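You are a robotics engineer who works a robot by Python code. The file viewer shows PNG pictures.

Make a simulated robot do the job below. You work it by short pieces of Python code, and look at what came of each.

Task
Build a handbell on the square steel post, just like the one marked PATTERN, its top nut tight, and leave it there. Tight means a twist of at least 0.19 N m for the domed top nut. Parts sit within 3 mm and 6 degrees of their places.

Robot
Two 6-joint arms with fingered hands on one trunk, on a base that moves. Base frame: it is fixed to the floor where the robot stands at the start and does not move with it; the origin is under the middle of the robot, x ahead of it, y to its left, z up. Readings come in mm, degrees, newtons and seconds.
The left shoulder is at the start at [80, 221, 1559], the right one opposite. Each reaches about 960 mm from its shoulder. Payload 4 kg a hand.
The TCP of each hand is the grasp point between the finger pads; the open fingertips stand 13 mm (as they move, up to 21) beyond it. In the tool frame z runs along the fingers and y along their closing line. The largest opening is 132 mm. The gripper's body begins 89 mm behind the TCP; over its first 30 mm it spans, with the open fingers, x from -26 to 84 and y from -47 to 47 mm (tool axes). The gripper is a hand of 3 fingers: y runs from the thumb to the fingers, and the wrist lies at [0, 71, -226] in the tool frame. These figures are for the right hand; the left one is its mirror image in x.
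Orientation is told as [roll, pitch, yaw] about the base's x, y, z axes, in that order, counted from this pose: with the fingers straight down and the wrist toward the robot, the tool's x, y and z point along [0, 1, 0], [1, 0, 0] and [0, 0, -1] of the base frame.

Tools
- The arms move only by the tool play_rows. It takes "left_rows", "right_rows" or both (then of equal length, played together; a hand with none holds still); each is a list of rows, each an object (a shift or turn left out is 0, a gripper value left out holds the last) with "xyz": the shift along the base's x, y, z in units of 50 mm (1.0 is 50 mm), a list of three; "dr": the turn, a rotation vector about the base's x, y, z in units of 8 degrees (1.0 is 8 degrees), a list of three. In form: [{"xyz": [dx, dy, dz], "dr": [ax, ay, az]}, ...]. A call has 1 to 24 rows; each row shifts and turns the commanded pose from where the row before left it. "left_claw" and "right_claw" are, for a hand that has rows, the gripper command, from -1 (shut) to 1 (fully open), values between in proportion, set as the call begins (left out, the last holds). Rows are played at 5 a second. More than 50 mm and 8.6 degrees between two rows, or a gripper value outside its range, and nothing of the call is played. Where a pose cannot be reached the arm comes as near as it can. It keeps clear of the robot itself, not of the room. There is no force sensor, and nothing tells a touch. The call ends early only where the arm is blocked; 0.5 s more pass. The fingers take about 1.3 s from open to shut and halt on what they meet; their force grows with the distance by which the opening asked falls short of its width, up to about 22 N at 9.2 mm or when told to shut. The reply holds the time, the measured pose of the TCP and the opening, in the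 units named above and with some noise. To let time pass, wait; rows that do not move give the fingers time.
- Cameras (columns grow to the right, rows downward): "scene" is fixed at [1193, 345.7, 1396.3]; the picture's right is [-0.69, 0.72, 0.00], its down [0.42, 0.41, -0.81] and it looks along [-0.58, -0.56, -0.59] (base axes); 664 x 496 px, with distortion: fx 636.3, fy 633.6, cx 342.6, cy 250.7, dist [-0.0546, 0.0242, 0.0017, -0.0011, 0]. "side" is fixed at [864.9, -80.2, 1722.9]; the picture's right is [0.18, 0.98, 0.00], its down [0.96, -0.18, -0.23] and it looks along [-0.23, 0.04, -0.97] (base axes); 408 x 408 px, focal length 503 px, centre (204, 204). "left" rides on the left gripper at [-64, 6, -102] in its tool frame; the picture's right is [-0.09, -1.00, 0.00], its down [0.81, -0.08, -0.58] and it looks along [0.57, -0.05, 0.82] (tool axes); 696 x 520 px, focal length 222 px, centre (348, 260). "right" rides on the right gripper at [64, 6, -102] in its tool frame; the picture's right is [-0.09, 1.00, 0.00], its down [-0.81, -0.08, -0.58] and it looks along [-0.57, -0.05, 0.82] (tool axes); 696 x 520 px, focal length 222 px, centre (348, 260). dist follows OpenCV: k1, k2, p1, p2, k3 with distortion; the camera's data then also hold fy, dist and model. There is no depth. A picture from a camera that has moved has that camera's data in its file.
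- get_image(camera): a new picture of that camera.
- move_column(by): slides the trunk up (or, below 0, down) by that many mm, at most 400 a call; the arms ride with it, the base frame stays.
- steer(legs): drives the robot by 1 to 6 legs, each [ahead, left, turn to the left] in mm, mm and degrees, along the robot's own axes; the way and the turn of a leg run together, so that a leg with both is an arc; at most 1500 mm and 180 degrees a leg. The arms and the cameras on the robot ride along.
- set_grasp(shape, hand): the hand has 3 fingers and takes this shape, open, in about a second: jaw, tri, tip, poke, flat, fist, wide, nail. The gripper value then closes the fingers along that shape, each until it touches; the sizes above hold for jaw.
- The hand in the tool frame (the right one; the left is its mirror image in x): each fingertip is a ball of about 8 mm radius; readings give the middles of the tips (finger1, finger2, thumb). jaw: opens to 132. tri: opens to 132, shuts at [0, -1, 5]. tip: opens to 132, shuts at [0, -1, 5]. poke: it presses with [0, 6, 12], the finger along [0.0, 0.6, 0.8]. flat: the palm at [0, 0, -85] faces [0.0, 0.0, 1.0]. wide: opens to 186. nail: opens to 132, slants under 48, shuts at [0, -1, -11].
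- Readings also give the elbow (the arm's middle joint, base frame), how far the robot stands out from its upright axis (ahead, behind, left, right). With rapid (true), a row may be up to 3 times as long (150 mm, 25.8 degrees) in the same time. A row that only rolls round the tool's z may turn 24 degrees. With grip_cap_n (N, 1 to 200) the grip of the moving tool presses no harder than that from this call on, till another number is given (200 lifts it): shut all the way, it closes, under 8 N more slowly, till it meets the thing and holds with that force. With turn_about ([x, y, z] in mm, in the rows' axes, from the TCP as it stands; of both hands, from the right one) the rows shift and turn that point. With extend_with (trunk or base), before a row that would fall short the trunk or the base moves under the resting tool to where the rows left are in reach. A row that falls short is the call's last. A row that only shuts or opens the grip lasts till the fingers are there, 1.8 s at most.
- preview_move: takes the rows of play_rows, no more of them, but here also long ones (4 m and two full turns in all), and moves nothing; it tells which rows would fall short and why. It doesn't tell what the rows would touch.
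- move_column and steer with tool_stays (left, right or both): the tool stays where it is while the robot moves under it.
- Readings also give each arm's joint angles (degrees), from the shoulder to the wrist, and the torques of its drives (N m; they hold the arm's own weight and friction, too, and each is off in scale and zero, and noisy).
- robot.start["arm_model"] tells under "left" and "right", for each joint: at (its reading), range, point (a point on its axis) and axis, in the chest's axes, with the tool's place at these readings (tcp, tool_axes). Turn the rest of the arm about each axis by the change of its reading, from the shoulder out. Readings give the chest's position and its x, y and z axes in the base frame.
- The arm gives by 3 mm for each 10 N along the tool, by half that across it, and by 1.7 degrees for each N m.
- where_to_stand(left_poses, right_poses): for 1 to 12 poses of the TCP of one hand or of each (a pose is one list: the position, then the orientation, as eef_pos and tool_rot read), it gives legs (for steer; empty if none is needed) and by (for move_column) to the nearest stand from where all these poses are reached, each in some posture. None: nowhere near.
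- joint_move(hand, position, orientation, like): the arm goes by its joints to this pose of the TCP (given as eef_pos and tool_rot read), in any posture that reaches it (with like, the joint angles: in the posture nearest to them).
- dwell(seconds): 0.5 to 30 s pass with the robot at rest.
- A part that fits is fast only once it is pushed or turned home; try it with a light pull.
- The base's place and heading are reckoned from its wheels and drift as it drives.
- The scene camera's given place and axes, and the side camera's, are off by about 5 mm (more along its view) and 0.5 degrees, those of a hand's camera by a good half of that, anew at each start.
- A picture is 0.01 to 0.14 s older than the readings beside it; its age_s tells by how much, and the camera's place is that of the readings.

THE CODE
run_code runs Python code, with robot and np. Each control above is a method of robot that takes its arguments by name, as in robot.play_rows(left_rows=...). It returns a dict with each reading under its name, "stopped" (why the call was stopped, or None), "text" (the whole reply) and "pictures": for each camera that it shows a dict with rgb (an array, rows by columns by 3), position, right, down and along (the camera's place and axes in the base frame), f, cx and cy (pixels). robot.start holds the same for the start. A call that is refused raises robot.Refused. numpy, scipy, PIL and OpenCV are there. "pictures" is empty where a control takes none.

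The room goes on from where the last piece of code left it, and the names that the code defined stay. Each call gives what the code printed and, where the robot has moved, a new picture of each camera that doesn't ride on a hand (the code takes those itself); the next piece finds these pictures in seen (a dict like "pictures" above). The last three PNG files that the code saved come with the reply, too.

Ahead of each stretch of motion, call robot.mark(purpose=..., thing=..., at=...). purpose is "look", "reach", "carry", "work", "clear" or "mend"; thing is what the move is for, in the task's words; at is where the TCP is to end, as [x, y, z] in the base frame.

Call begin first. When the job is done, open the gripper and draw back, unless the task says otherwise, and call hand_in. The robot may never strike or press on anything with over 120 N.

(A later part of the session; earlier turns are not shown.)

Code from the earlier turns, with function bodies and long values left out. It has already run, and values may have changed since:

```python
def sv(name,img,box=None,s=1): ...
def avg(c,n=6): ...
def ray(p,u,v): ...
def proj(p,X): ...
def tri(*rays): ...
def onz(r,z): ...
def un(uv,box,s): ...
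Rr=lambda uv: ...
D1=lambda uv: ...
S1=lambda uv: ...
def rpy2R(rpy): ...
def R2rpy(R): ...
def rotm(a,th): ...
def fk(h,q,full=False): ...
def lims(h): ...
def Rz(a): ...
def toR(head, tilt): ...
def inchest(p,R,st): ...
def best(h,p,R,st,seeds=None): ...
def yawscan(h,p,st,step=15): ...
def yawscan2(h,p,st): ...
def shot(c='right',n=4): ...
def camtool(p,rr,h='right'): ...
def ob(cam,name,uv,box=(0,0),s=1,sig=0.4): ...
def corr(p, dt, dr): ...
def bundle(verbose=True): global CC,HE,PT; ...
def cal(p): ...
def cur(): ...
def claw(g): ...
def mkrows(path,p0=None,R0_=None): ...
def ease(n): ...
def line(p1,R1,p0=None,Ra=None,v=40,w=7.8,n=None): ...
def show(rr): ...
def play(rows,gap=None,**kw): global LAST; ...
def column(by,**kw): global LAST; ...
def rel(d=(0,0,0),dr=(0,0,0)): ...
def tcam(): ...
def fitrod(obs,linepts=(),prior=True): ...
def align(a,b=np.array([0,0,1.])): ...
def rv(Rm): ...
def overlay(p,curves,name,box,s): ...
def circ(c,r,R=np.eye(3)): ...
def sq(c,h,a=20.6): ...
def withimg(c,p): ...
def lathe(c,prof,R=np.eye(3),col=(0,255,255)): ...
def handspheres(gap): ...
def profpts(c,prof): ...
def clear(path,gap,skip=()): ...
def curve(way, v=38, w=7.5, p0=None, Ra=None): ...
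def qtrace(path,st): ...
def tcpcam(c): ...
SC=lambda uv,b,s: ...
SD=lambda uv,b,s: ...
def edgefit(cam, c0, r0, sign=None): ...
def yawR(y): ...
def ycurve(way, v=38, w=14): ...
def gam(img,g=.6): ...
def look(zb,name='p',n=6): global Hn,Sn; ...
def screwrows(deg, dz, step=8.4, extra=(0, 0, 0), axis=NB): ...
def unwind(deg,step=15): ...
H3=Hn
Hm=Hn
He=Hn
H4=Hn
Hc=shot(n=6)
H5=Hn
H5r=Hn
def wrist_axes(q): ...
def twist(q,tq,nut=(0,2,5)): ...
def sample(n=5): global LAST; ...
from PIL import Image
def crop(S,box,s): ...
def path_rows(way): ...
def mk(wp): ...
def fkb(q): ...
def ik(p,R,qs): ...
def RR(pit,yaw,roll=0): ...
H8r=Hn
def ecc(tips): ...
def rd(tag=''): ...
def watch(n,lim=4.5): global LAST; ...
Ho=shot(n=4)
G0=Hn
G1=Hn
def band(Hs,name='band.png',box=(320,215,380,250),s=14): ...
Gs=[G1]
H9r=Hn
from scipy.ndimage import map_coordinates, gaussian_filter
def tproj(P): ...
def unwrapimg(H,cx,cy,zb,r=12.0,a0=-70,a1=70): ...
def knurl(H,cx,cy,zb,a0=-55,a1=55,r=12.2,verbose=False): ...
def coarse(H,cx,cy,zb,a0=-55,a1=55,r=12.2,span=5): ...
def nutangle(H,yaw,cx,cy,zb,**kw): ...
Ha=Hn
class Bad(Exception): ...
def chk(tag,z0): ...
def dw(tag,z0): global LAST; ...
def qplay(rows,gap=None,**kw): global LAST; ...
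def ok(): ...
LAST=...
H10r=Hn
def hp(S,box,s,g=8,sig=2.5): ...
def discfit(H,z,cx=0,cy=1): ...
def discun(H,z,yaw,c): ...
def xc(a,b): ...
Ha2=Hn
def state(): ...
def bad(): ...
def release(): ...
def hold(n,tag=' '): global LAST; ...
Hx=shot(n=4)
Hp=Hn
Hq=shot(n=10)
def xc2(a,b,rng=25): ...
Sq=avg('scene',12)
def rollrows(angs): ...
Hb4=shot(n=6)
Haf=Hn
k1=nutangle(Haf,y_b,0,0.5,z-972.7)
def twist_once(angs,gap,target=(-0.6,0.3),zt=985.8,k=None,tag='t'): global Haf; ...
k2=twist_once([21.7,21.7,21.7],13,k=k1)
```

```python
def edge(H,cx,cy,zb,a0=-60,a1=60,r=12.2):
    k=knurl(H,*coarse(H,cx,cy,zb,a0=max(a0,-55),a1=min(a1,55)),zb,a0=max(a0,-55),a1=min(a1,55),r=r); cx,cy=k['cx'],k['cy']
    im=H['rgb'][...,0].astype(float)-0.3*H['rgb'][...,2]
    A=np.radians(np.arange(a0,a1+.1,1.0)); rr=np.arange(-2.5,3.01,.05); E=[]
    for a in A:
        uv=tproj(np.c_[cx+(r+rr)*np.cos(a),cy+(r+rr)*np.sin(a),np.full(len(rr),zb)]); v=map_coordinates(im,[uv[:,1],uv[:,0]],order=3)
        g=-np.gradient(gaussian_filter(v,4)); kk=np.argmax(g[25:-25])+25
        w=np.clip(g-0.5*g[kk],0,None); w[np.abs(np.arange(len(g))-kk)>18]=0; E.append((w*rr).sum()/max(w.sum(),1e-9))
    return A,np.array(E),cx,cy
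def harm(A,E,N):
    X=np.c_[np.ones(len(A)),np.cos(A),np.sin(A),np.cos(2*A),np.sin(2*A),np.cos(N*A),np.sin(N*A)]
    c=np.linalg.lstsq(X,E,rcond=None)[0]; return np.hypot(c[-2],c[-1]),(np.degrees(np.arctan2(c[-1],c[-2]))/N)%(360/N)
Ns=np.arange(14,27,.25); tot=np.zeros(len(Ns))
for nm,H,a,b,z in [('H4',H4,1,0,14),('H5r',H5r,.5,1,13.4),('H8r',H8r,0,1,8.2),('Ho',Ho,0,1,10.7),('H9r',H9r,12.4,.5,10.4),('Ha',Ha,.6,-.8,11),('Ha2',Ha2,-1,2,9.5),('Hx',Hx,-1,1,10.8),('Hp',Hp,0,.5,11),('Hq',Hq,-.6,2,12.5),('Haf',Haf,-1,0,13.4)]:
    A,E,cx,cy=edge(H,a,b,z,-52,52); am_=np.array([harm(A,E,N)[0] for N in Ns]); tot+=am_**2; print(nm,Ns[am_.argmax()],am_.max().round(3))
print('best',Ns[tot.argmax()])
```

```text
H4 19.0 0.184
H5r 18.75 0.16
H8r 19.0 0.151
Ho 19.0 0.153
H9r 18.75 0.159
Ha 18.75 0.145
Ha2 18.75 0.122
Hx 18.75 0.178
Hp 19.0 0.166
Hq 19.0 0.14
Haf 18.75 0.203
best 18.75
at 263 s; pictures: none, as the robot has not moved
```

```python
NF=18.85
def frac(H,cx,cy,zb,a0=-52,a1=52):
    A,E,cx,cy=edge(H,cx,cy,zb,a0,a1); amp,ph=harm(A,E,NF); P=360/NF
    mid=(a0+a1)/2; ph=ph+P*np.round((mid-ph)/P)      # the knurl nearest the window's middle
    return ph,amp,cx,cy
data=[('H3',H3,-158.9,2.3,3.2,12,-52,22),('Hm',Hm,3.0,.4,.9,11.3,-52,15),('He',He,-158.6,.2,.7,12,-52,15),('H4',H4,-158.7,1.2,-.6,13.8,-52,52),('Hc5',Hc,171.3,.2,3.4,11.8,-52,22),('H5',H5,2.9,11.2,5.7,16,-52,52),('H5r',H5r,3.4,.6,.9,13.4,-52,52),('H8r',H8r,169.8,-.6,.8,8.2,-52,52),('Ho',Ho,169.8,-.6,.8,10.7,-52,52),('G0',G0,169.8,-.4,1.5,10.5,-52,20),('G1',G1,161.9,-.4,1.5,10.5,-52,20),('Gs1',Gs[1],134.9,6.5,2.8,14,-52,30),('H9r',H9r,134.8,12.4,.5,10.4,-52,52),('Ha',Ha,134.8,.7,-.8,11.1,-52,52),('H10r',H10r,125.1,-1,26.5,48.6,-60,35),('Ha2',Ha2,169.53,-1.3,2,9.4,-52,52),('Hx',Hx,169.5,-.9,.8,10.8,-52,52),('Hp',Hp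,169.5,-.4,.5,10.8,-52,52),('Hq',Hq,169.5,-.6,2,12.4,-52,52),('Hb4',Hb4,169.5,-1,.6,12.7,-52,45),('tw3',Haf,-19.5,-1,.1,13.4,-52,52)]
rowsP=[]
for nm,H,yaw,a,b,z,a0,a1 in data:
    try: ph,amp,cx,cy=frac(H,a,b,z,a0,a1)
    except Exception as e: print(nm,'fail'); continue
    rowsP.append((nm,yaw,ph))
    print('%5s yaw %7.1f ph %6.1f amp %.2f c (%.1f %.1f) '%(nm,yaw,ph,amp,cx,cy),'  '.join('N%d %5.1f'%(N,(ph*NF/N-yaw)%(360/N)) for N in (18,19,20)))
for nm,yaw,p20 in [('tw1',120.5,13.23-18),('pre2',120.5,11.55-18),('tw2',53.4,5.13),('pre3',53.4,5.01)]:
    print(nm,'  '.join('N%d %5.1f'%(N,(p20*20/N-yaw)%(360/N)) for N in (18,19,20)))
```

```text
H3 yaw  -158.9 ph  -10.2 amp 0.17 c (2.3 3.2)  N18   8.2  N19  16.2  N20   5.3
   Hm yaw     3.0 ph  -23.9 amp 0.17 c (0.4 0.9)  N18  12.0  N19  11.2  N20  10.5
   He yaw  -158.6 ph  -24.0 amp 0.19 c (0.2 0.7)  N18  13.5  N19   2.2  N20  10.0
   H4 yaw  -158.7 ph   -6.4 amp 0.18 c (1.2 -0.6)  N18  12.0  N19   0.8  N20   8.7
  Hc5 yaw   171.3 ph  -18.1 amp 0.16 c (0.2 3.4)  N18   9.7  N19   0.2  N20   9.6
   H5 yaw     2.9 ph    7.5 amp 0.18 c (11.2 5.8)  N18   5.0  N19   4.5  N20   4.2
  H5r yaw     3.4 ph   -5.0 amp 0.16 c (0.6 0.9)  N18  11.4  N19  10.6  N20   9.9
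  H8r yaw   169.8 ph    8.5 amp 0.15 c (-0.6 0.8)  N18  19.0  N19   9.1  N20   0.2
   Ho yaw   169.8 ph    8.4 amp 0.15 c (-0.6 0.8)  N18  19.0  N19   9.0  N20   0.1
   G0 yaw   169.8 ph  -10.2 amp 0.17 c (-0.4 1.6)  N18  19.5  N19   9.6  N20   0.6
   G1 yaw   161.9 ph  -11.7 amp 0.17 c (-0.4 1.5)  N18   5.8  N19  16.0  N20   7.1
  Gs1 yaw   134.9 ph   -3.0 amp 0.10 c (6.5 2.8)  N18   2.0  N19  13.7  N20   6.3
  H9r yaw   134.8 ph   -0.6 amp 0.16 c (12.4 0.5)  N18   4.5  N19  16.1  N20   8.6
   Ha yaw   134.8 ph   -0.7 amp 0.14 c (0.7 -0.8)  N18   4.5  N19  16.1  N20   8.5
 H10r yaw   125.1 ph   -5.1 amp 0.12 c (-2.2 26.8)  N18   9.6  N19   2.5  N20  14.1
  Ha2 yaw   169.5 ph    3.4 amp 0.12 c (-1.3 2.0)  N18  14.0  N19   4.4  N20  13.7
   Hx yaw   169.5 ph    3.8 amp 0.18 c (-0.9 0.8)  N18  14.4  N19   4.8  N20  14.1
   Hp yaw   169.5 ph    6.4 amp 0.16 c (-0.4 0.5)  N18  17.2  N19   7.3  N20  16.5
   Hq yaw   169.5 ph    0.4 amp 0.14 c (-0.7 2.0)  N18  10.9  N19   1.4  N20  10.8
  Hb4 yaw   169.5 ph    0.3 amp 0.16 c (-1.0 0.7)  N18  10.9  N19   1.4  N20  10.8
  tw3 yaw   -19.5 ph   -7.3 amp 0.20 c (-0.9 0.1)  N18  11.8  N19  12.2  N20  12.6
tw1 N18  14.2  N19   7.1  N20   0.7
pre2 N18  12.3  N19   5.3  N20  17.0
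tw2 N18  12.3  N19   8.8  N20   5.7
pre3 N18  12.2  N19   8.7  N20   5.6
at 263 s; pictures: none, as the robot has not moved
```

```python
Hc0=shot(n=10); ya=np.mean([LAST['right_tool_rot'][2]])
robot.mark(purpose='look',thing='domed top nut',at=[876.3,-242.3,986])
play(rollrows([10,13,13,10]))
B0=sample(3); yb=B0['pose'][5]
look(972.7,n=10); Hc1=Hn
for nm,H,yaw in [('before',Hc0,ya),('after',Hc1,yb)]:
    ph,amp,cx,cy=frac(H,-.5,.5,13.4)
    print('%6s yaw %7.1f ph %6.1f amp %.2f c (%.1f %.1f) '%(nm,yaw,ph,amp,cx,cy),'  '.join('N%d %5.1f'%(N,(ph*NF/N-yaw)%(360/N)) for N in (17,18,19,20,21)))
```

```text
t 264.4 stopped None pos [874.9, -243.0, 986.4] rot [-0.1, -0.8, -65.5] gap 56.1 tips [[12.1, 35.7, 5.4], [-11.9, 35.7, 4.6], [0.1, -36.0, 4.3]]
   q [20.5, 30.1, 0.0, 55.2, 35.9, -101.7, 67.2] tq [3.55, 17.76, -0.45, 9.8, 0.59, -0.12, -0.17] chest [194.6, -118.4, 1585.4]
pose [ 874.87 -243.1   986.23    0.     -0.8   -65.4 ] tips [[12.1, 35.7, 5.4], [-11.9, 35.7, 4.6], [0.1, -36.0, 4.3]]
 tq [ 3.15 18.69 -0.98 10.26  0.42 -0.21 -0.12] sd [0.29 0.09 0.43 0.09 0.06 0.03 0.02] twist -0.127 +- 0.009 F [ 0.1 -1.8 -0.5]
before yaw   -19.5 ph   -7.3 amp 0.19 c (-0.9 0.1)  N17  11.4  N18  11.9  N19  12.3  N20  12.6  N21  13.0
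 after yaw   -65.4 ph    0.9 amp 0.19 c (0.8 0.5)  N17   2.9  N18   6.4  N19   9.5  N20  12.3  N21  14.8
at 266 s; pictures: scene, side, p1.png, p2.png
```

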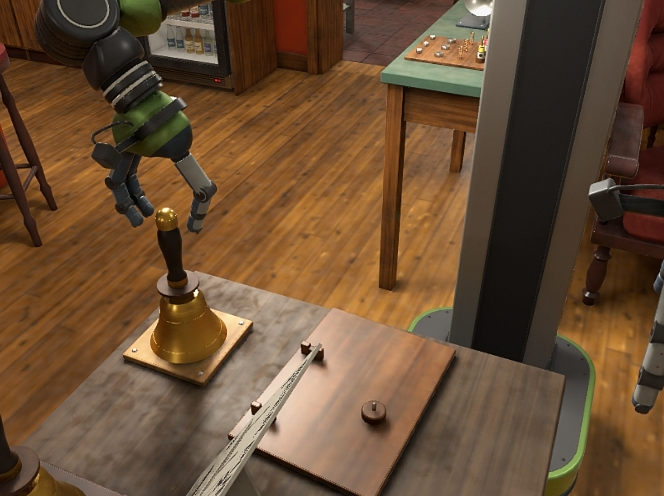

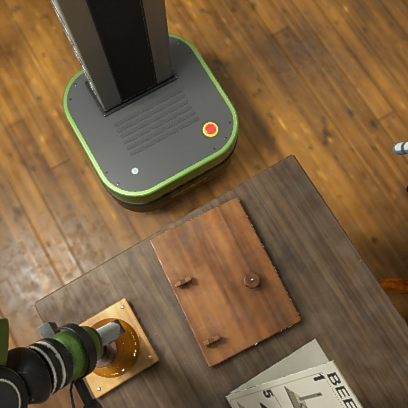

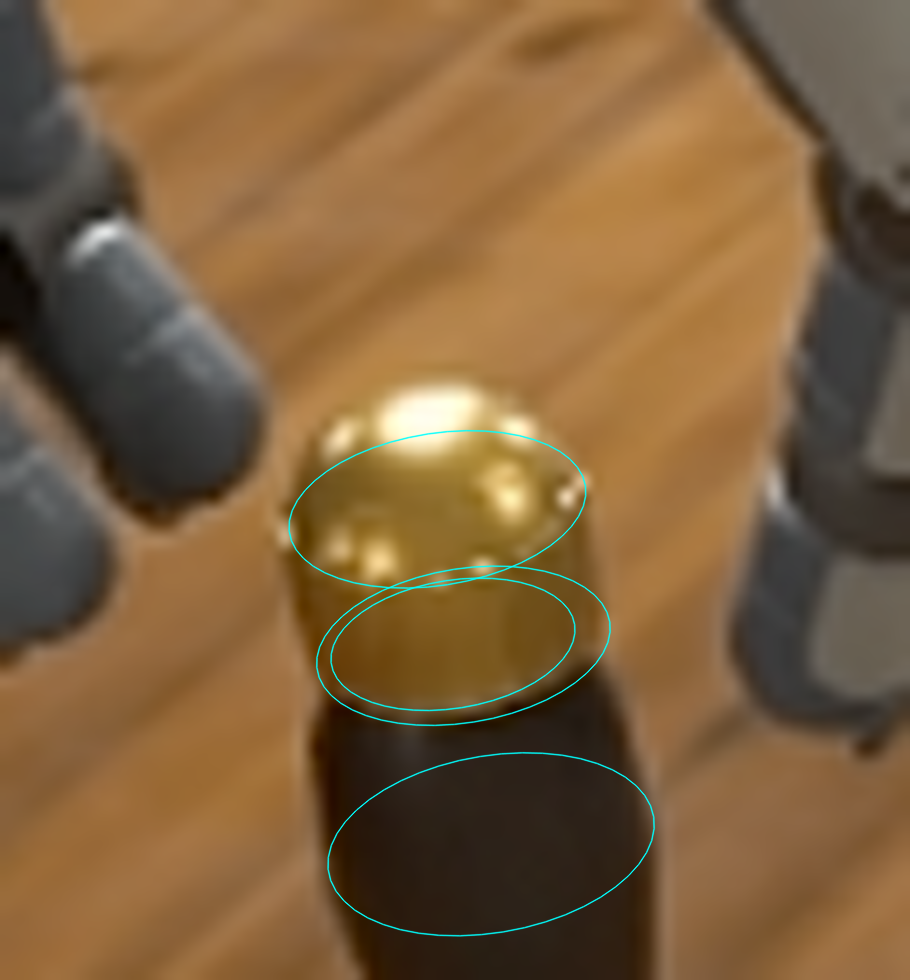

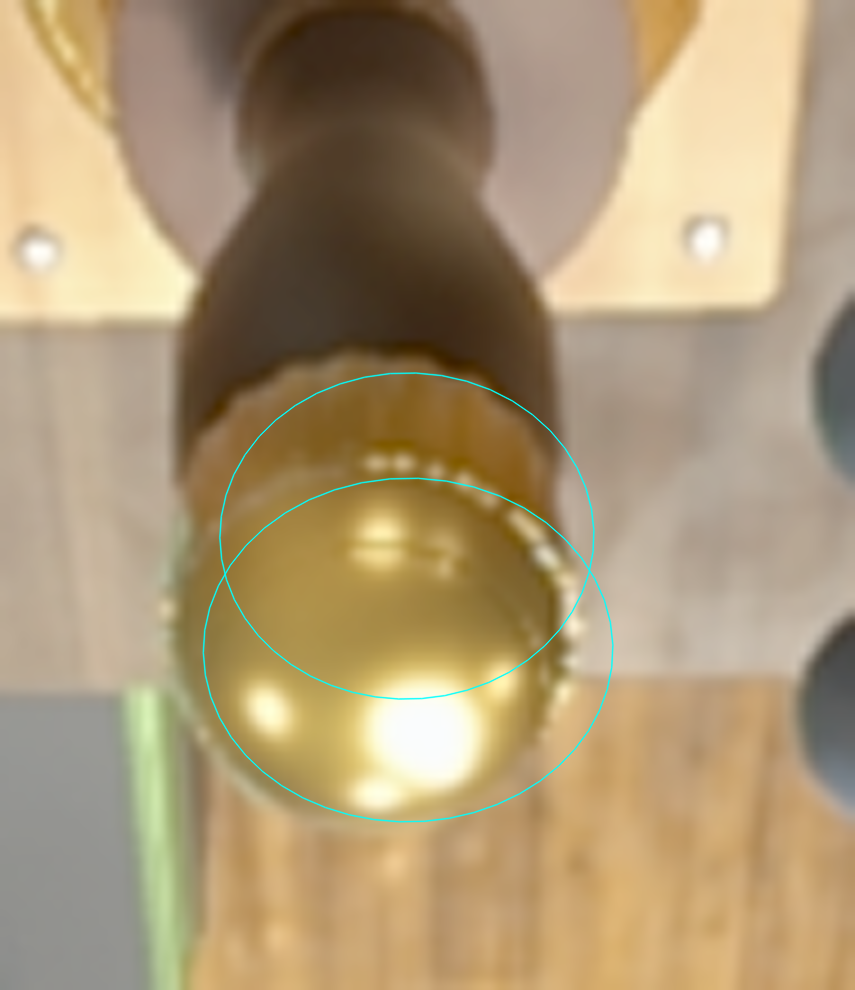

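```python
def ang(H,yaw,z,a1=52):
    ph,amp,cx,cy=frac(H,-.3,.5,z,-52,a1); return dict(cx=float(cx),cy=float(cy),amp=round(float(amp),2),cw=round(float((ph*NF/20-yaw)%18),1))
def twist_once(angs,gap,k,target=(-0.4,0.3),zt=985.8,pre=(0.7,0.7,0.7)):
    global Haf
    p,R=cur(); d=R@np.array([k['cx']-target[0],k['cy']-target[1],0]); d[2]=np.clip(zt-p[2],-1.5,1.5)*0.7
    y_a=LAST['right_tool_rot'][2]
    play([rel(d),rel((0,0,0.01))],gap=33)
    qplay(rollrows(list(pre)+angs),gap=gap,grip_cap_n=22); rd('twisted'); print('gap',LAST['right_finger_gap'],LAST['stopped'])
    print(release()); rd('open')
    look(972.7,n=8); Haf=Hn
    y_b=LAST['right_tool_rot'][2]; k1=ang(Haf,y_b,LAST['right_eef_pos'][2]-972.7)
    print(k1,'hand turned',round(y_a-y_b,1),'nut advance mod 18',round((k1['cw']-k['cw'])%18,1))
    return k1
k3=ang(Hc1,yb,13.5); print(k3)
robot.mark(purpose='work',thing='domed top nut',at=[876,-243,986])
k4=twist_once([23.6,23.6,23.6],15,k3)
```

```text
{'cx': 0.7, 'cy': 0.53, 'amp': 0.19, 'cw': 12.3}
t 266.8 stopped None pos [877.1, -241.5, 984.7] rot [0.0, -0.8, -65.4] gap 34.3 tips [[11.7, 25.7, 4.7], [-12.6, 25.6, 5.0], [0.4, -24.6, 4.4]]
   q [20.6, 30.5, 0.0, 54.6, 35.9, -101.5, 66.9] tq [2.95, 18.24, -0.53, 10.16, 0.52, -0.21, -0.1] chest [194.8, -118.4, 1585.4]
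twisted t 268.7 pos [876.7, -240.6, 988.5] yaw -138.6 tips [[12.2, 12.9, 5.5], [-12.0, 10.9, 2.7], [0.3, -13.5, 1.2]] nut [ 0.9  2.1 15.6] tw 0.08 F [2.5 2.9 0.9] tq [2.93, 13.58, -0.97, 8.99, -0.91, -0.09, -0.17]
gap 16.1 None
t 270.1 stopped None pos [876.9, -241.7, 986.4] rot [0.8, 0.0, -138.5] gap 55.3 tips [[11.9, 36.4, 5.0], [-11.6, 36.3, 4.8], [-0.6, -37.0, 3.1]]
   q [18.6, 14.9, 0.0, 78.2, 27.1, -62.7, 133.6] tq [2.65, 15.75, -0.61, 10.11, 0.28, 0.11, -0.06] chest [194.9, -118.1, 1585.4]
opened
open t 270.1 pos [876.9, -241.7, 986.4] yaw -138.5 tips [[11.9, 36.4, 5.0], [-11.6, 36.3, 4.8], [-0.6, -37.0, 3.1]] nut [ 0.3  0.6 37.6] tw -0.12 F [-0.5 -1.3 -0.4] tq [2.65, 15.75, -0.61, 10.11, 0.28, 0.11, -0.06]
{'cx': 0.1, 'cy': -0.87, 'amp': 0.16, 'cw': 12.8} hand turned 73.1 nut advance mod 18 0.5
at 270 s; pictures: scene, side, p1.png, p2.png
```

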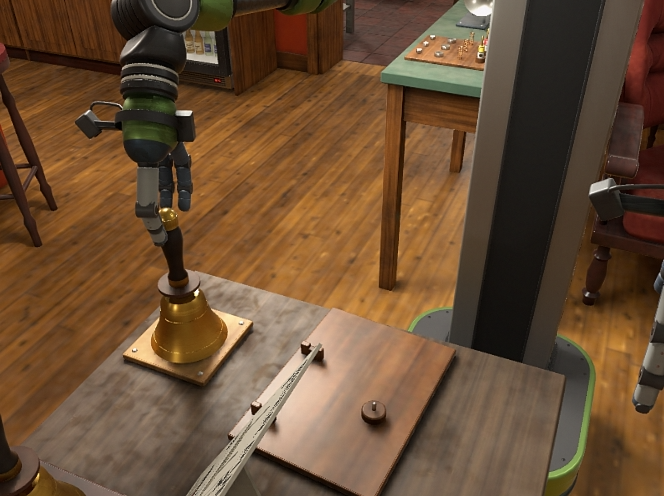

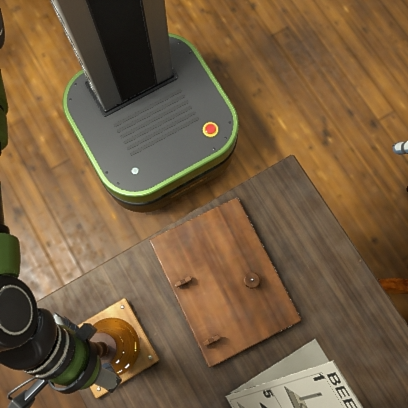

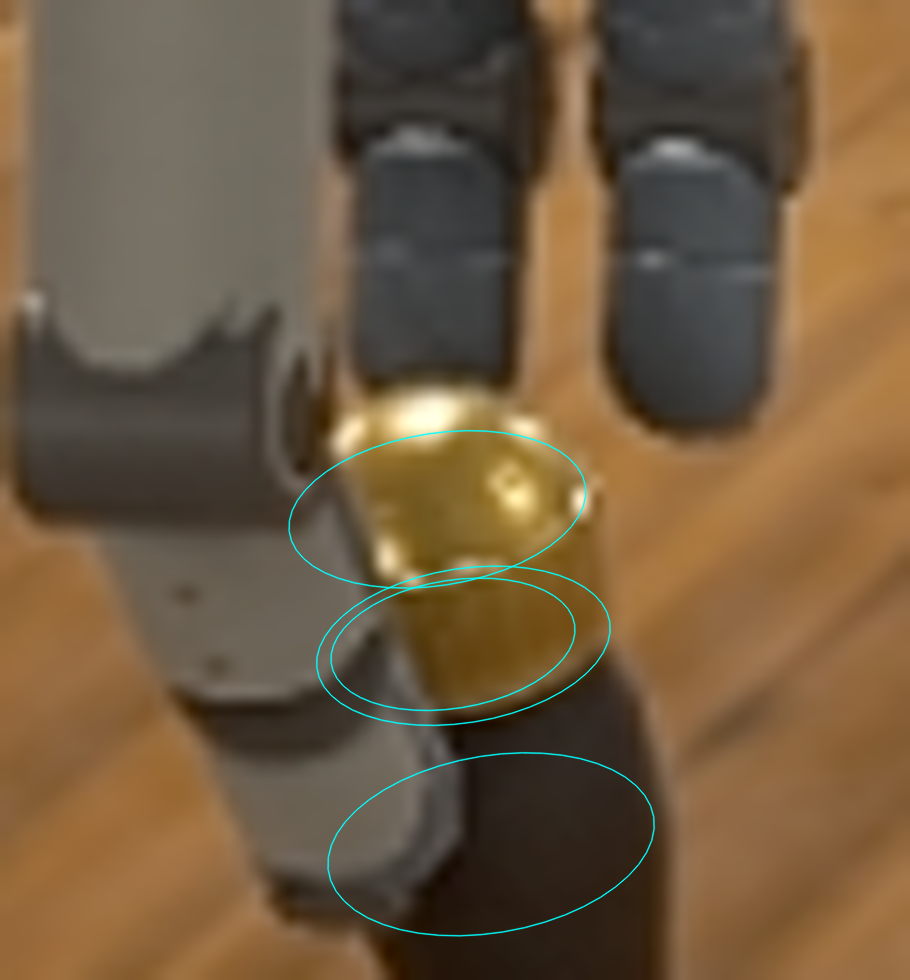

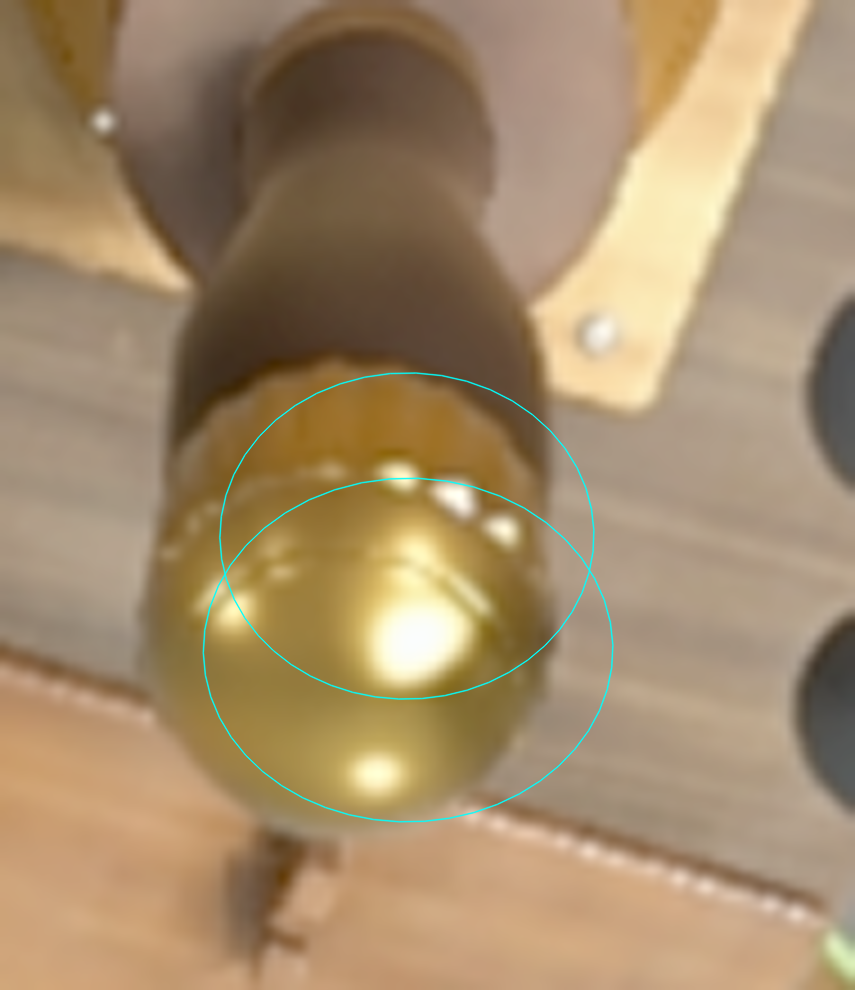

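```python
SD=np.array([.45,.5,1,.4,.07,.08,.055])
def wrench(q,dtq,nut):
    ax,pt,tcp,TA=wrist_axes(q); P=tcp+TA@np.array(nut,float); J=[]
    for i in range(7):
        J.append(np.r_[TA.T@np.cross(ax[i],(P-pt[i])/1000), ax[i]@TA[:,2]])
    J=np.array(J)/SD[:,None]; idx=[0,1,3,4,5,6]
    return np.linalg.lstsq(J[idx],(np.array(dtq)/SD)[idx],rcond=None)[0]   # Fx,Fy,Fz (on the nut, tool axes), twist
def wr(tag,nut,base):
    w=wrench(LAST['right_joint angles'],np.array(LAST['right_joint torques'])-base,nut)
    print(tag,'t',LAST['time'],'pos',LAST['right_eef_pos'],'yaw',LAST['right_tool_rot'][2],'F',w[:3].round(1),'T %.2f'%w[3],'tips',LAST['right_fingertips'][:2]); return w
def dwr(n,nut,base,tag='  '):
    global LAST
    o=[]
    for i in range(n):
        LAST=robot.dwell(seconds=0.5); o.append(wr(tag,nut,base))
    return np.mean(o,0)
def tmove(d):
    p,R=cur(); v=R@np.array([d[0],d[1],0.]); v[2]=d[2]; return rel(v)
robot.mark(purpose='work',thing='domed top nut',at=[886,-233,986])
play([tmove((0.3,-4,0)),tmove((0.2,-4,-0.3))],gap=37)
Bp=sample(4); base=Bp['tq']
Hr=[shot(n=3)]; print(frac(Hr[-1],-.4,7.5,13.3,-52,35))
for k in range(3):
    qplay([tmove((0,-3.3,0))]); w=wr('push',(0,11,5),base); w=dwr(1,(0,11,5),base)
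    Hr.append(shot(n=3))
    try: print('   nut',np.round(frac(Hr[-1],-.4,10.5,13.3,-55,15),2))
    except Exception as e: print('no fit')
    if w[1]<-9: break
band(Hr,box=(320,205,440,285),s=4)
```

```text
t 271.0 stopped None pos [881.6, -236.4, 986.5] rot [0.8, 0.0, -138.5] gap 38.3 tips [[11.5, 26.6, 5.2], [-12.2, 25.9, 5.4], [0.2, -26.7, 3.9]]
   q [17.8, 16.0, 0.0, 76.7, 26.8, -62.0, 134.1] tq [3.79, 15.12, -0.65, 11.3, 0.46, 0.1, -0.02] chest [195.1, -118.1, 1585.4]
pose [ 881.42 -236.5   986.38    0.8     0.   -138.5 ] tips [[12.0, 27.9, 6.3], [-11.7, 26.1, 6.1], [-0.0, -27.0, 4.2]]
 tq [ 3.72 15.21 -0.98 10.82  0.29  0.18 -0.12] sd [0.55 0.1  0.48 0.67 0.07 0.05 0.04] twist -0.170 +- 0.028 F [-0.3 -1.6 -0.5]
(np.float64(0.6065263317596319), np.float64(0.16299733843863276), np.float64(0.63), np.float64(8.01))
push t 273.9 pos [884.5, -235.0, 985.0] yaw -138.5 F [-0.6  0.4 -0.7] T 0.09 tips [[12.0, 27.9, 6.3], [-11.9, 27.1, 5.5]]
   t 274.4 pos [884.7, -234.9, 985.2] yaw -138.5 F [ 0.  -0.2 -0.3] T -0.03 tips [[12.0, 27.9, 6.3], [-11.9, 27.1, 5.5]]
   nut [-18.1    0.16   0.4   10.19]
push t 277.7 pos [887.7, -233.1, 985.6] yaw -138.5 F [ 0.4 -0.4  0.9] T 0.01 tips [[12.6, 27.6, 6.4], [-11.9, 27.1, 5.5]]
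   t 278.2 pos [887.9, -233.2, 985.7] yaw -138.5 F [-0.4 -0.4  0.2] T -0.07 tips [[12.1, 26.9, 6.0], [-11.9, 27.1, 5.5]]
   nut [-17.61   0.17   0.53  10.78]
push t 278.9 pos [889.7, -230.4, 985.4] yaw -138.5 F [-0.7 -0.7  0.5] T 0.03 tips [[12.1, 26.9, 6.0], [-11.9, 27.1, 5.5]]
   t 279.4 pos [889.8, -230.2, 985.4] yaw -138.5 F [-0.2 -1.5  2. ] T 0.01 tips [[12.1, 26.9, 6.0], [-11.9, 27.1, 5.5]]
   nut [-21.33   0.18   0.01  11.51]
at 280 s; pictures: scene, side, band.png
```

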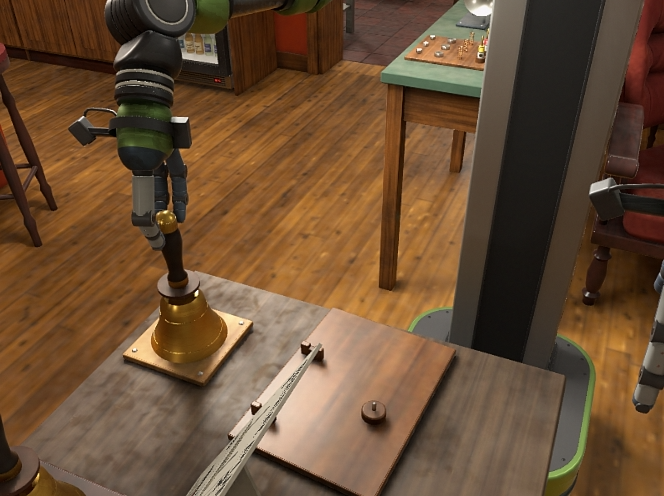

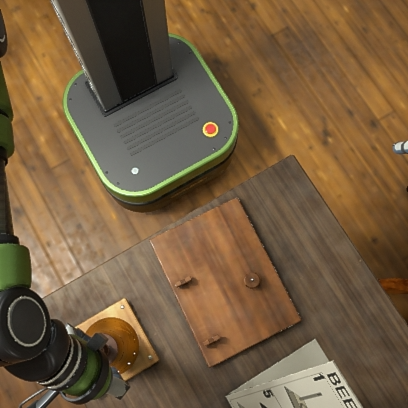

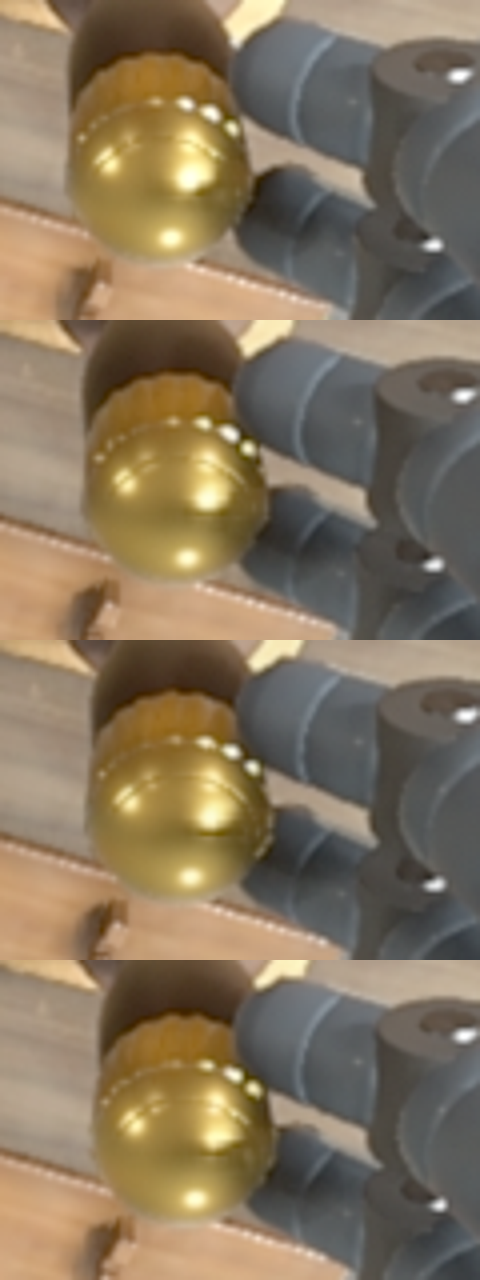

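```python
Hr=Hr[-1:]
for k in range(4):
    qplay([tmove((0,-2.5,0))]); w=wr('push',(0,12,5),base); w=dwr(1,(0,12,5),base)
    Hr.append(shot(n=3))
    try: print('   nut',np.round(frac(Hr[-1],0,12,12.8,-55,10),2))
    except Exception as e: print('no fit')
    if w[1]<-8: break
w=dwr(3,(0,12,5),base); print(w)
band(Hr,box=(320,205,440,285),s=4)
Sn=avg('scene',4); crop(Sn,(115,180,260,395),4).save('sc.png')
```

```text
push t 282.5 pos [890.1, -229.6, 986.1] yaw -138.5 F [ 0.4 -2.8  2.9] T -0.01 tips [[11.7, 27.5, 5.3], [-11.9, 28.7, 5.8]]
   t 283.1 pos [890.4, -229.4, 986.1] yaw -138.5 F [ 0.7 -3.3  4.6] T -0.15 tips [[11.7, 27.5, 5.3], [-11.9, 28.7, 5.8]]
   nut [-20.75   0.13  -0.29  13.25]
push t 286.2 pos [892.3, -228.9, 987.0] yaw -138.6 F [ 0.6 -3.7  4. ] T -0.18 tips [[11.9, 29.0, 5.4], [-11.8, 29.9, 5.6]]
   t 286.7 pos [892.6, -228.7, 987.1] yaw -138.6 F [ 0.5 -3.2  4. ] T -0.00 tips [[11.9, 29.0, 5.4], [-11.8, 29.9, 5.6]]
   nut [-21.22   0.17  -0.76  14.7 ]
push t 289.9 pos [895.0, -227.9, 986.5] yaw -138.6 F [ 0.3 -4.6  5.6] T -0.23 tips [[11.9, 29.0, 5.4], [-12.3, 31.3, 5.7]]
   t 290.4 pos [896.3, -226.6, 984.9] yaw -138.5 F [-2.4 -4.1 -0.2] T -0.06 tips [[12.0, 26.9, 6.0], [-12.3, 31.3, 5.7]]
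   nut [-17.6    0.17  -4.78  17.35]
push t 291.3 pos [895.9, -224.8, 984.6] yaw -138.5 F [-1.6 -5.6 -0.9] T -0.06 tips [[11.7, 26.9, 4.7], [-12.2, 30.9, 6.0]]
   t 291.8 pos [895.5, -225.1, 984.8] yaw -138.4 F [-2.3 -6.3 -2.7] T 0.03 tips [[11.7, 26.9, 4.7], [-12.2, 29.3, 5.6]]
   nut [-21.91   0.19  -4.11  17.63]
   t 292.3 pos [893.9, -226.8, 985.3] yaw -138.4 F [-2.5 -8.9 -2.6] T -0.22 tips [[11.9, 26.1, 5.2], [-12.2, 29.3, 5.6]]
   t 292.8 pos [893.6, -227.0, 985.3] yaw -138.2 F [-2.1 -9.7 -1. ] T -0.07 tips [[11.9, 26.1, 5.2], [-12.5, 28.9, 5.6]]
   t 293.3 pos [894.4, -226.6, 984.8] yaw -138.2 F [ -2.4 -10.7  -1.9] T -0.25 tips [[11.9, 26.1, 5.2], [-12.5, 28.9, 5.6]]
[-2.343 -9.791 -1.83  -0.181]
at 293 s; pictures: scene, side, band.png, sc.png
```

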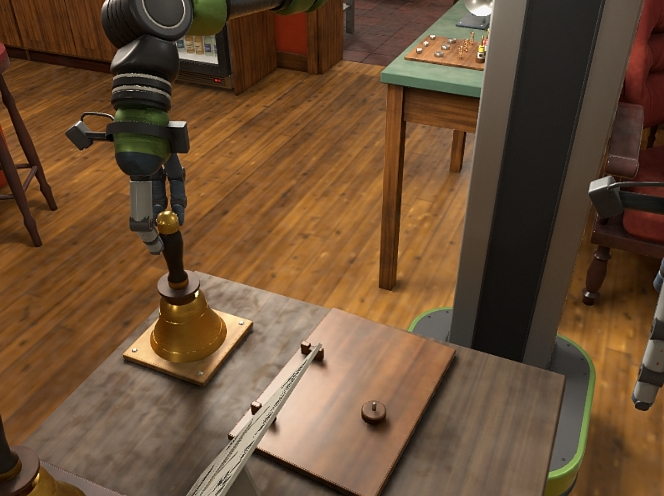

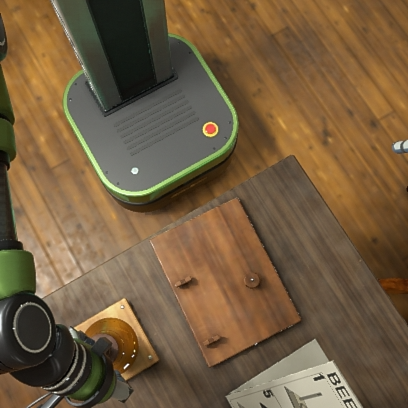

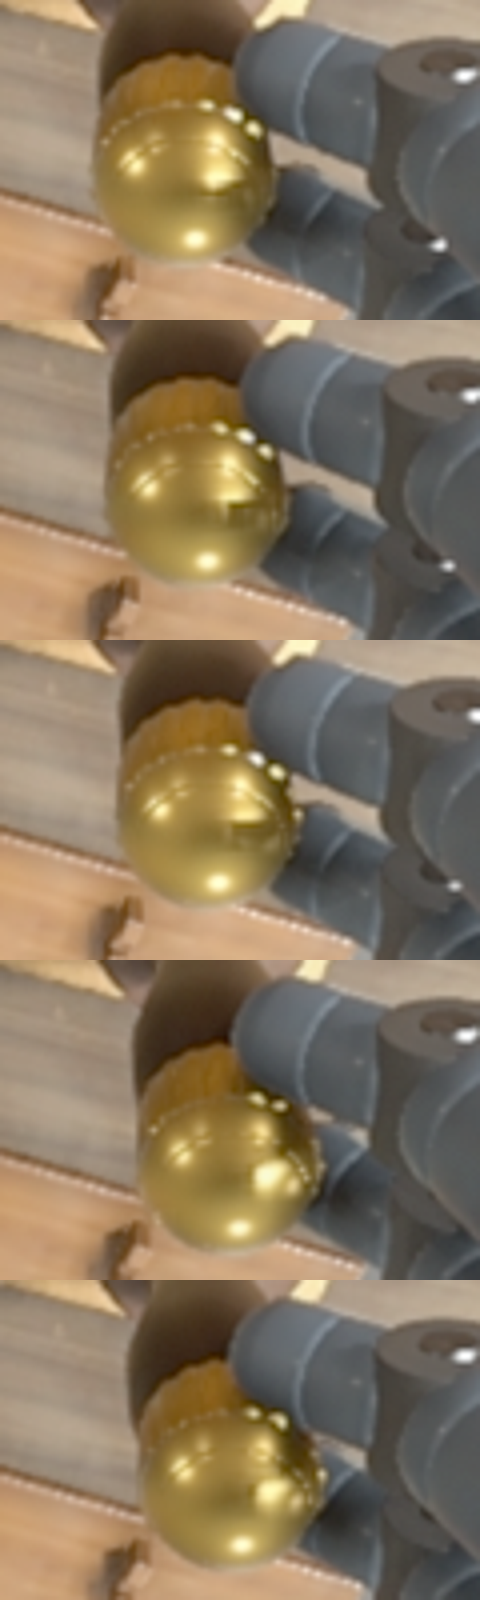

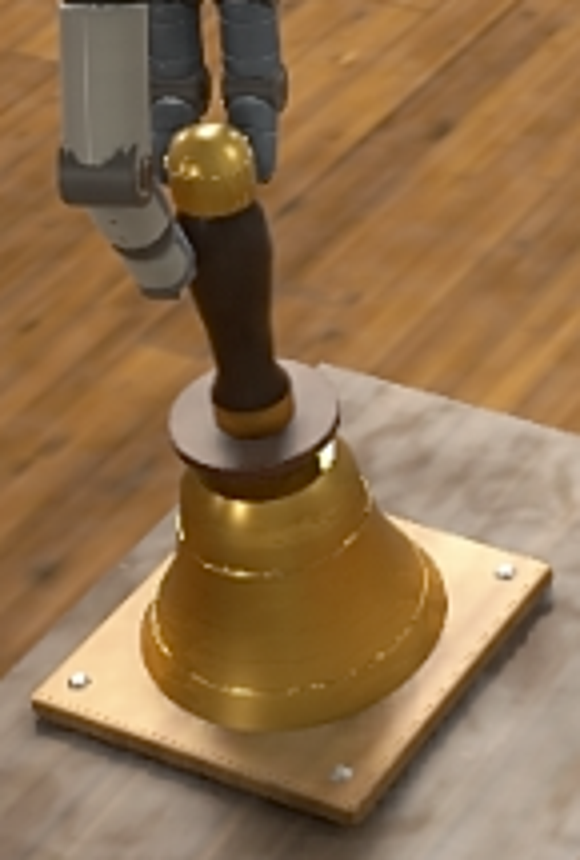

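```python
fr=[];sc=[]
for i in range(3):
    fr.append(robot.get_image(camera='right')['pictures']['right']); sc.append(robot.get_image(camera='scene')['pictures']['scene'])
w=dwr(1,(0,14,5),base)
Wm=Image.new('RGB',(560*3,640))
for i,h in enumerate(fr): Wm.paste(Image.fromarray(np.clip(gam(h['rgb']),0,255).astype(np.uint8)).crop((330,205,400,285)).resize((560,640),Image.BICUBIC),(560*i,0))
Wm.save('seq.png')
bx=(140,195,215,330)
Wm=Image.new('RGB',(75*6*4,135*6))
for i,h in enumerate(sc+[Sq]): Wm.paste(crop(h,bx,6),(450*i,0))
Wm.save('sc.png')
for h in fr:
    try: print(np.round(frac(h,-2,15,12.3,-55,10),2))
    except Exception as e: print('no fit')
```

```text
t 293.8 pos [893.9, -226.7, 984.6] yaw -138.2 F [ -3.2 -11.3  -2.1] T -0.30 tips [[11.9, 26.1, 5.2], [-12.5, 28.9, 5.6]]
[-22.08   0.16  -4.    16.11]
[-21.98   0.17  -4.    16.13]
[-22.03   0.17  -4.    16.12]
at 294 s; pictures: scene, side, seq.png, sc.png
```

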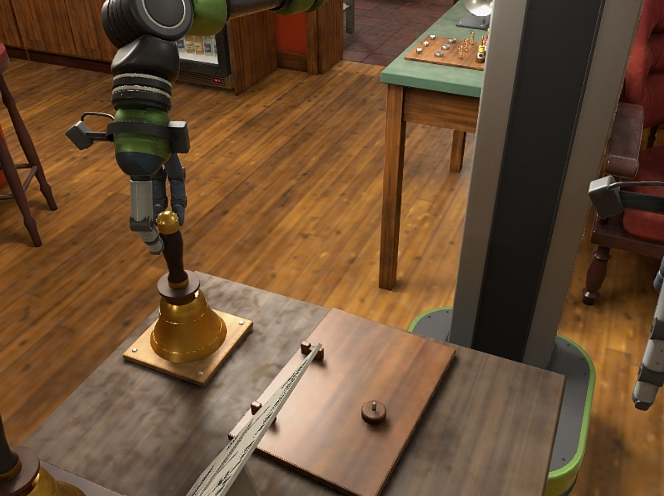

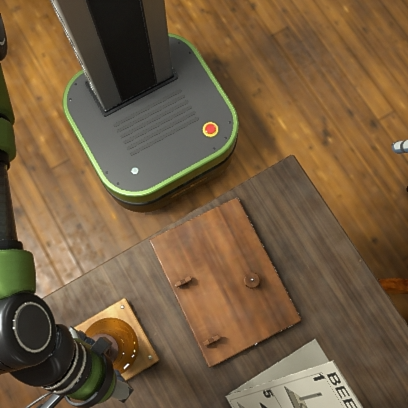

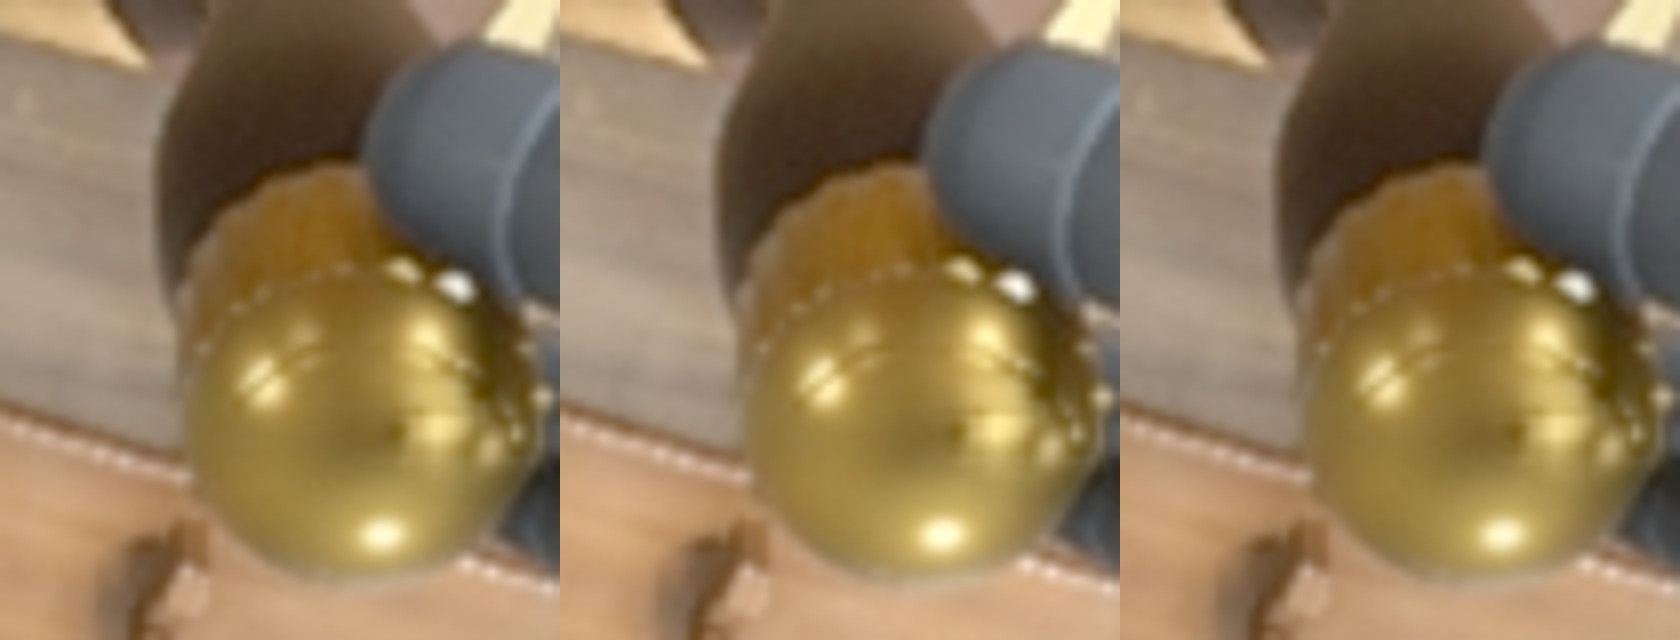

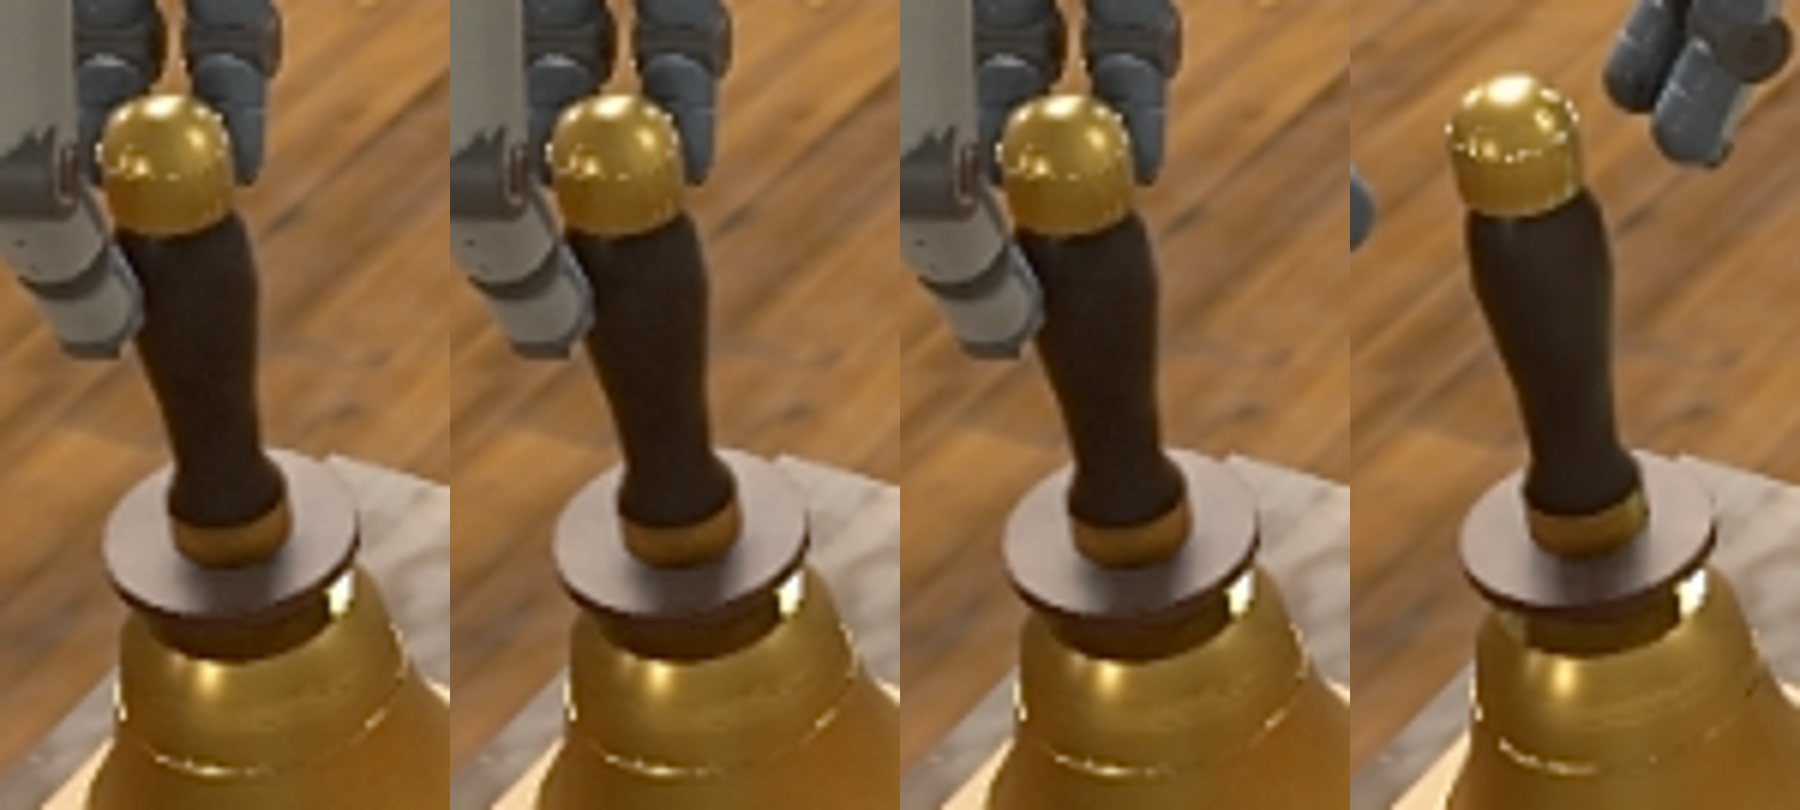

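```python
robot.mark(purpose='reach',thing='domed top nut',at=[878,-240.5,984.3])
D=np.array([-19.7,-16.4,-1.6])
rows=[rel(D*.25),rel(D*.3),rel(D*.2,(0,0,7.5)),rel(D*.12,(0,0,8)),rel(D*.08,(0,0,8)),rel(D*.05,(0,0,8))]
play(rows)
B0=sample(4); base=B0['tq']
look(972.7,n=8); Hc2=Hn
k5=ang(Hc2,B0['pose'][5],B0['pose'][2]-972.7,a1=45); print(k5, LAST["right joints allow a turn about the tool's z of"])
```

```text
t 295.8 stopped None pos [878.7, -239.8, 983.5] rot [1.0, -0.1, -106.9] gap 35.2 tips [[11.7, 26.3, 6.4], [-12.2, 27.0, 5.3], [-0.1, -26.8, 4.2]]
   q [20.9, 20.6, 0.0, 69.6, 38.7, -79.1, 101.8] tq [3.83, 16.54, -0.91, 10.77, 0.61, -0.14, -0.09] chest [195.0, -117.8, 1584.9]
pose [ 878.6  -239.9   983.52    1.      0.   -106.8 ] tips [[11.7, 26.3, 6.4], [-12.2, 27.0, 5.3], [-0.1, -26.8, 4.2]]
 tq [ 3.32 16.04 -1.42 10.43  0.47 -0.02 -0.06] sd [0.31 0.41 0.21 0.17 0.06 0.02 0.06] twist -0.108 +- 0.038 F [-0.4 -1.9 -0.6]
Traceback (most recent call last):
  File "code138", line 7, in <module>
    k5=ang(Hc2,B0['pose'][5],B0['pose'][2]-972.7,a1=45); print(k5, LAST["right joints allow a turn about the tool's z of"])
                                                                   ~~~~^^^^^^^^^^^^^^^^^^^^^^^^^^^^^^^^^^^^^^^^^^^^^^^^^^^
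KeyError: "right joints allow a turn about the tool's z of"
at 298 s; pictures: scene, side, p1.png, p2.png
```

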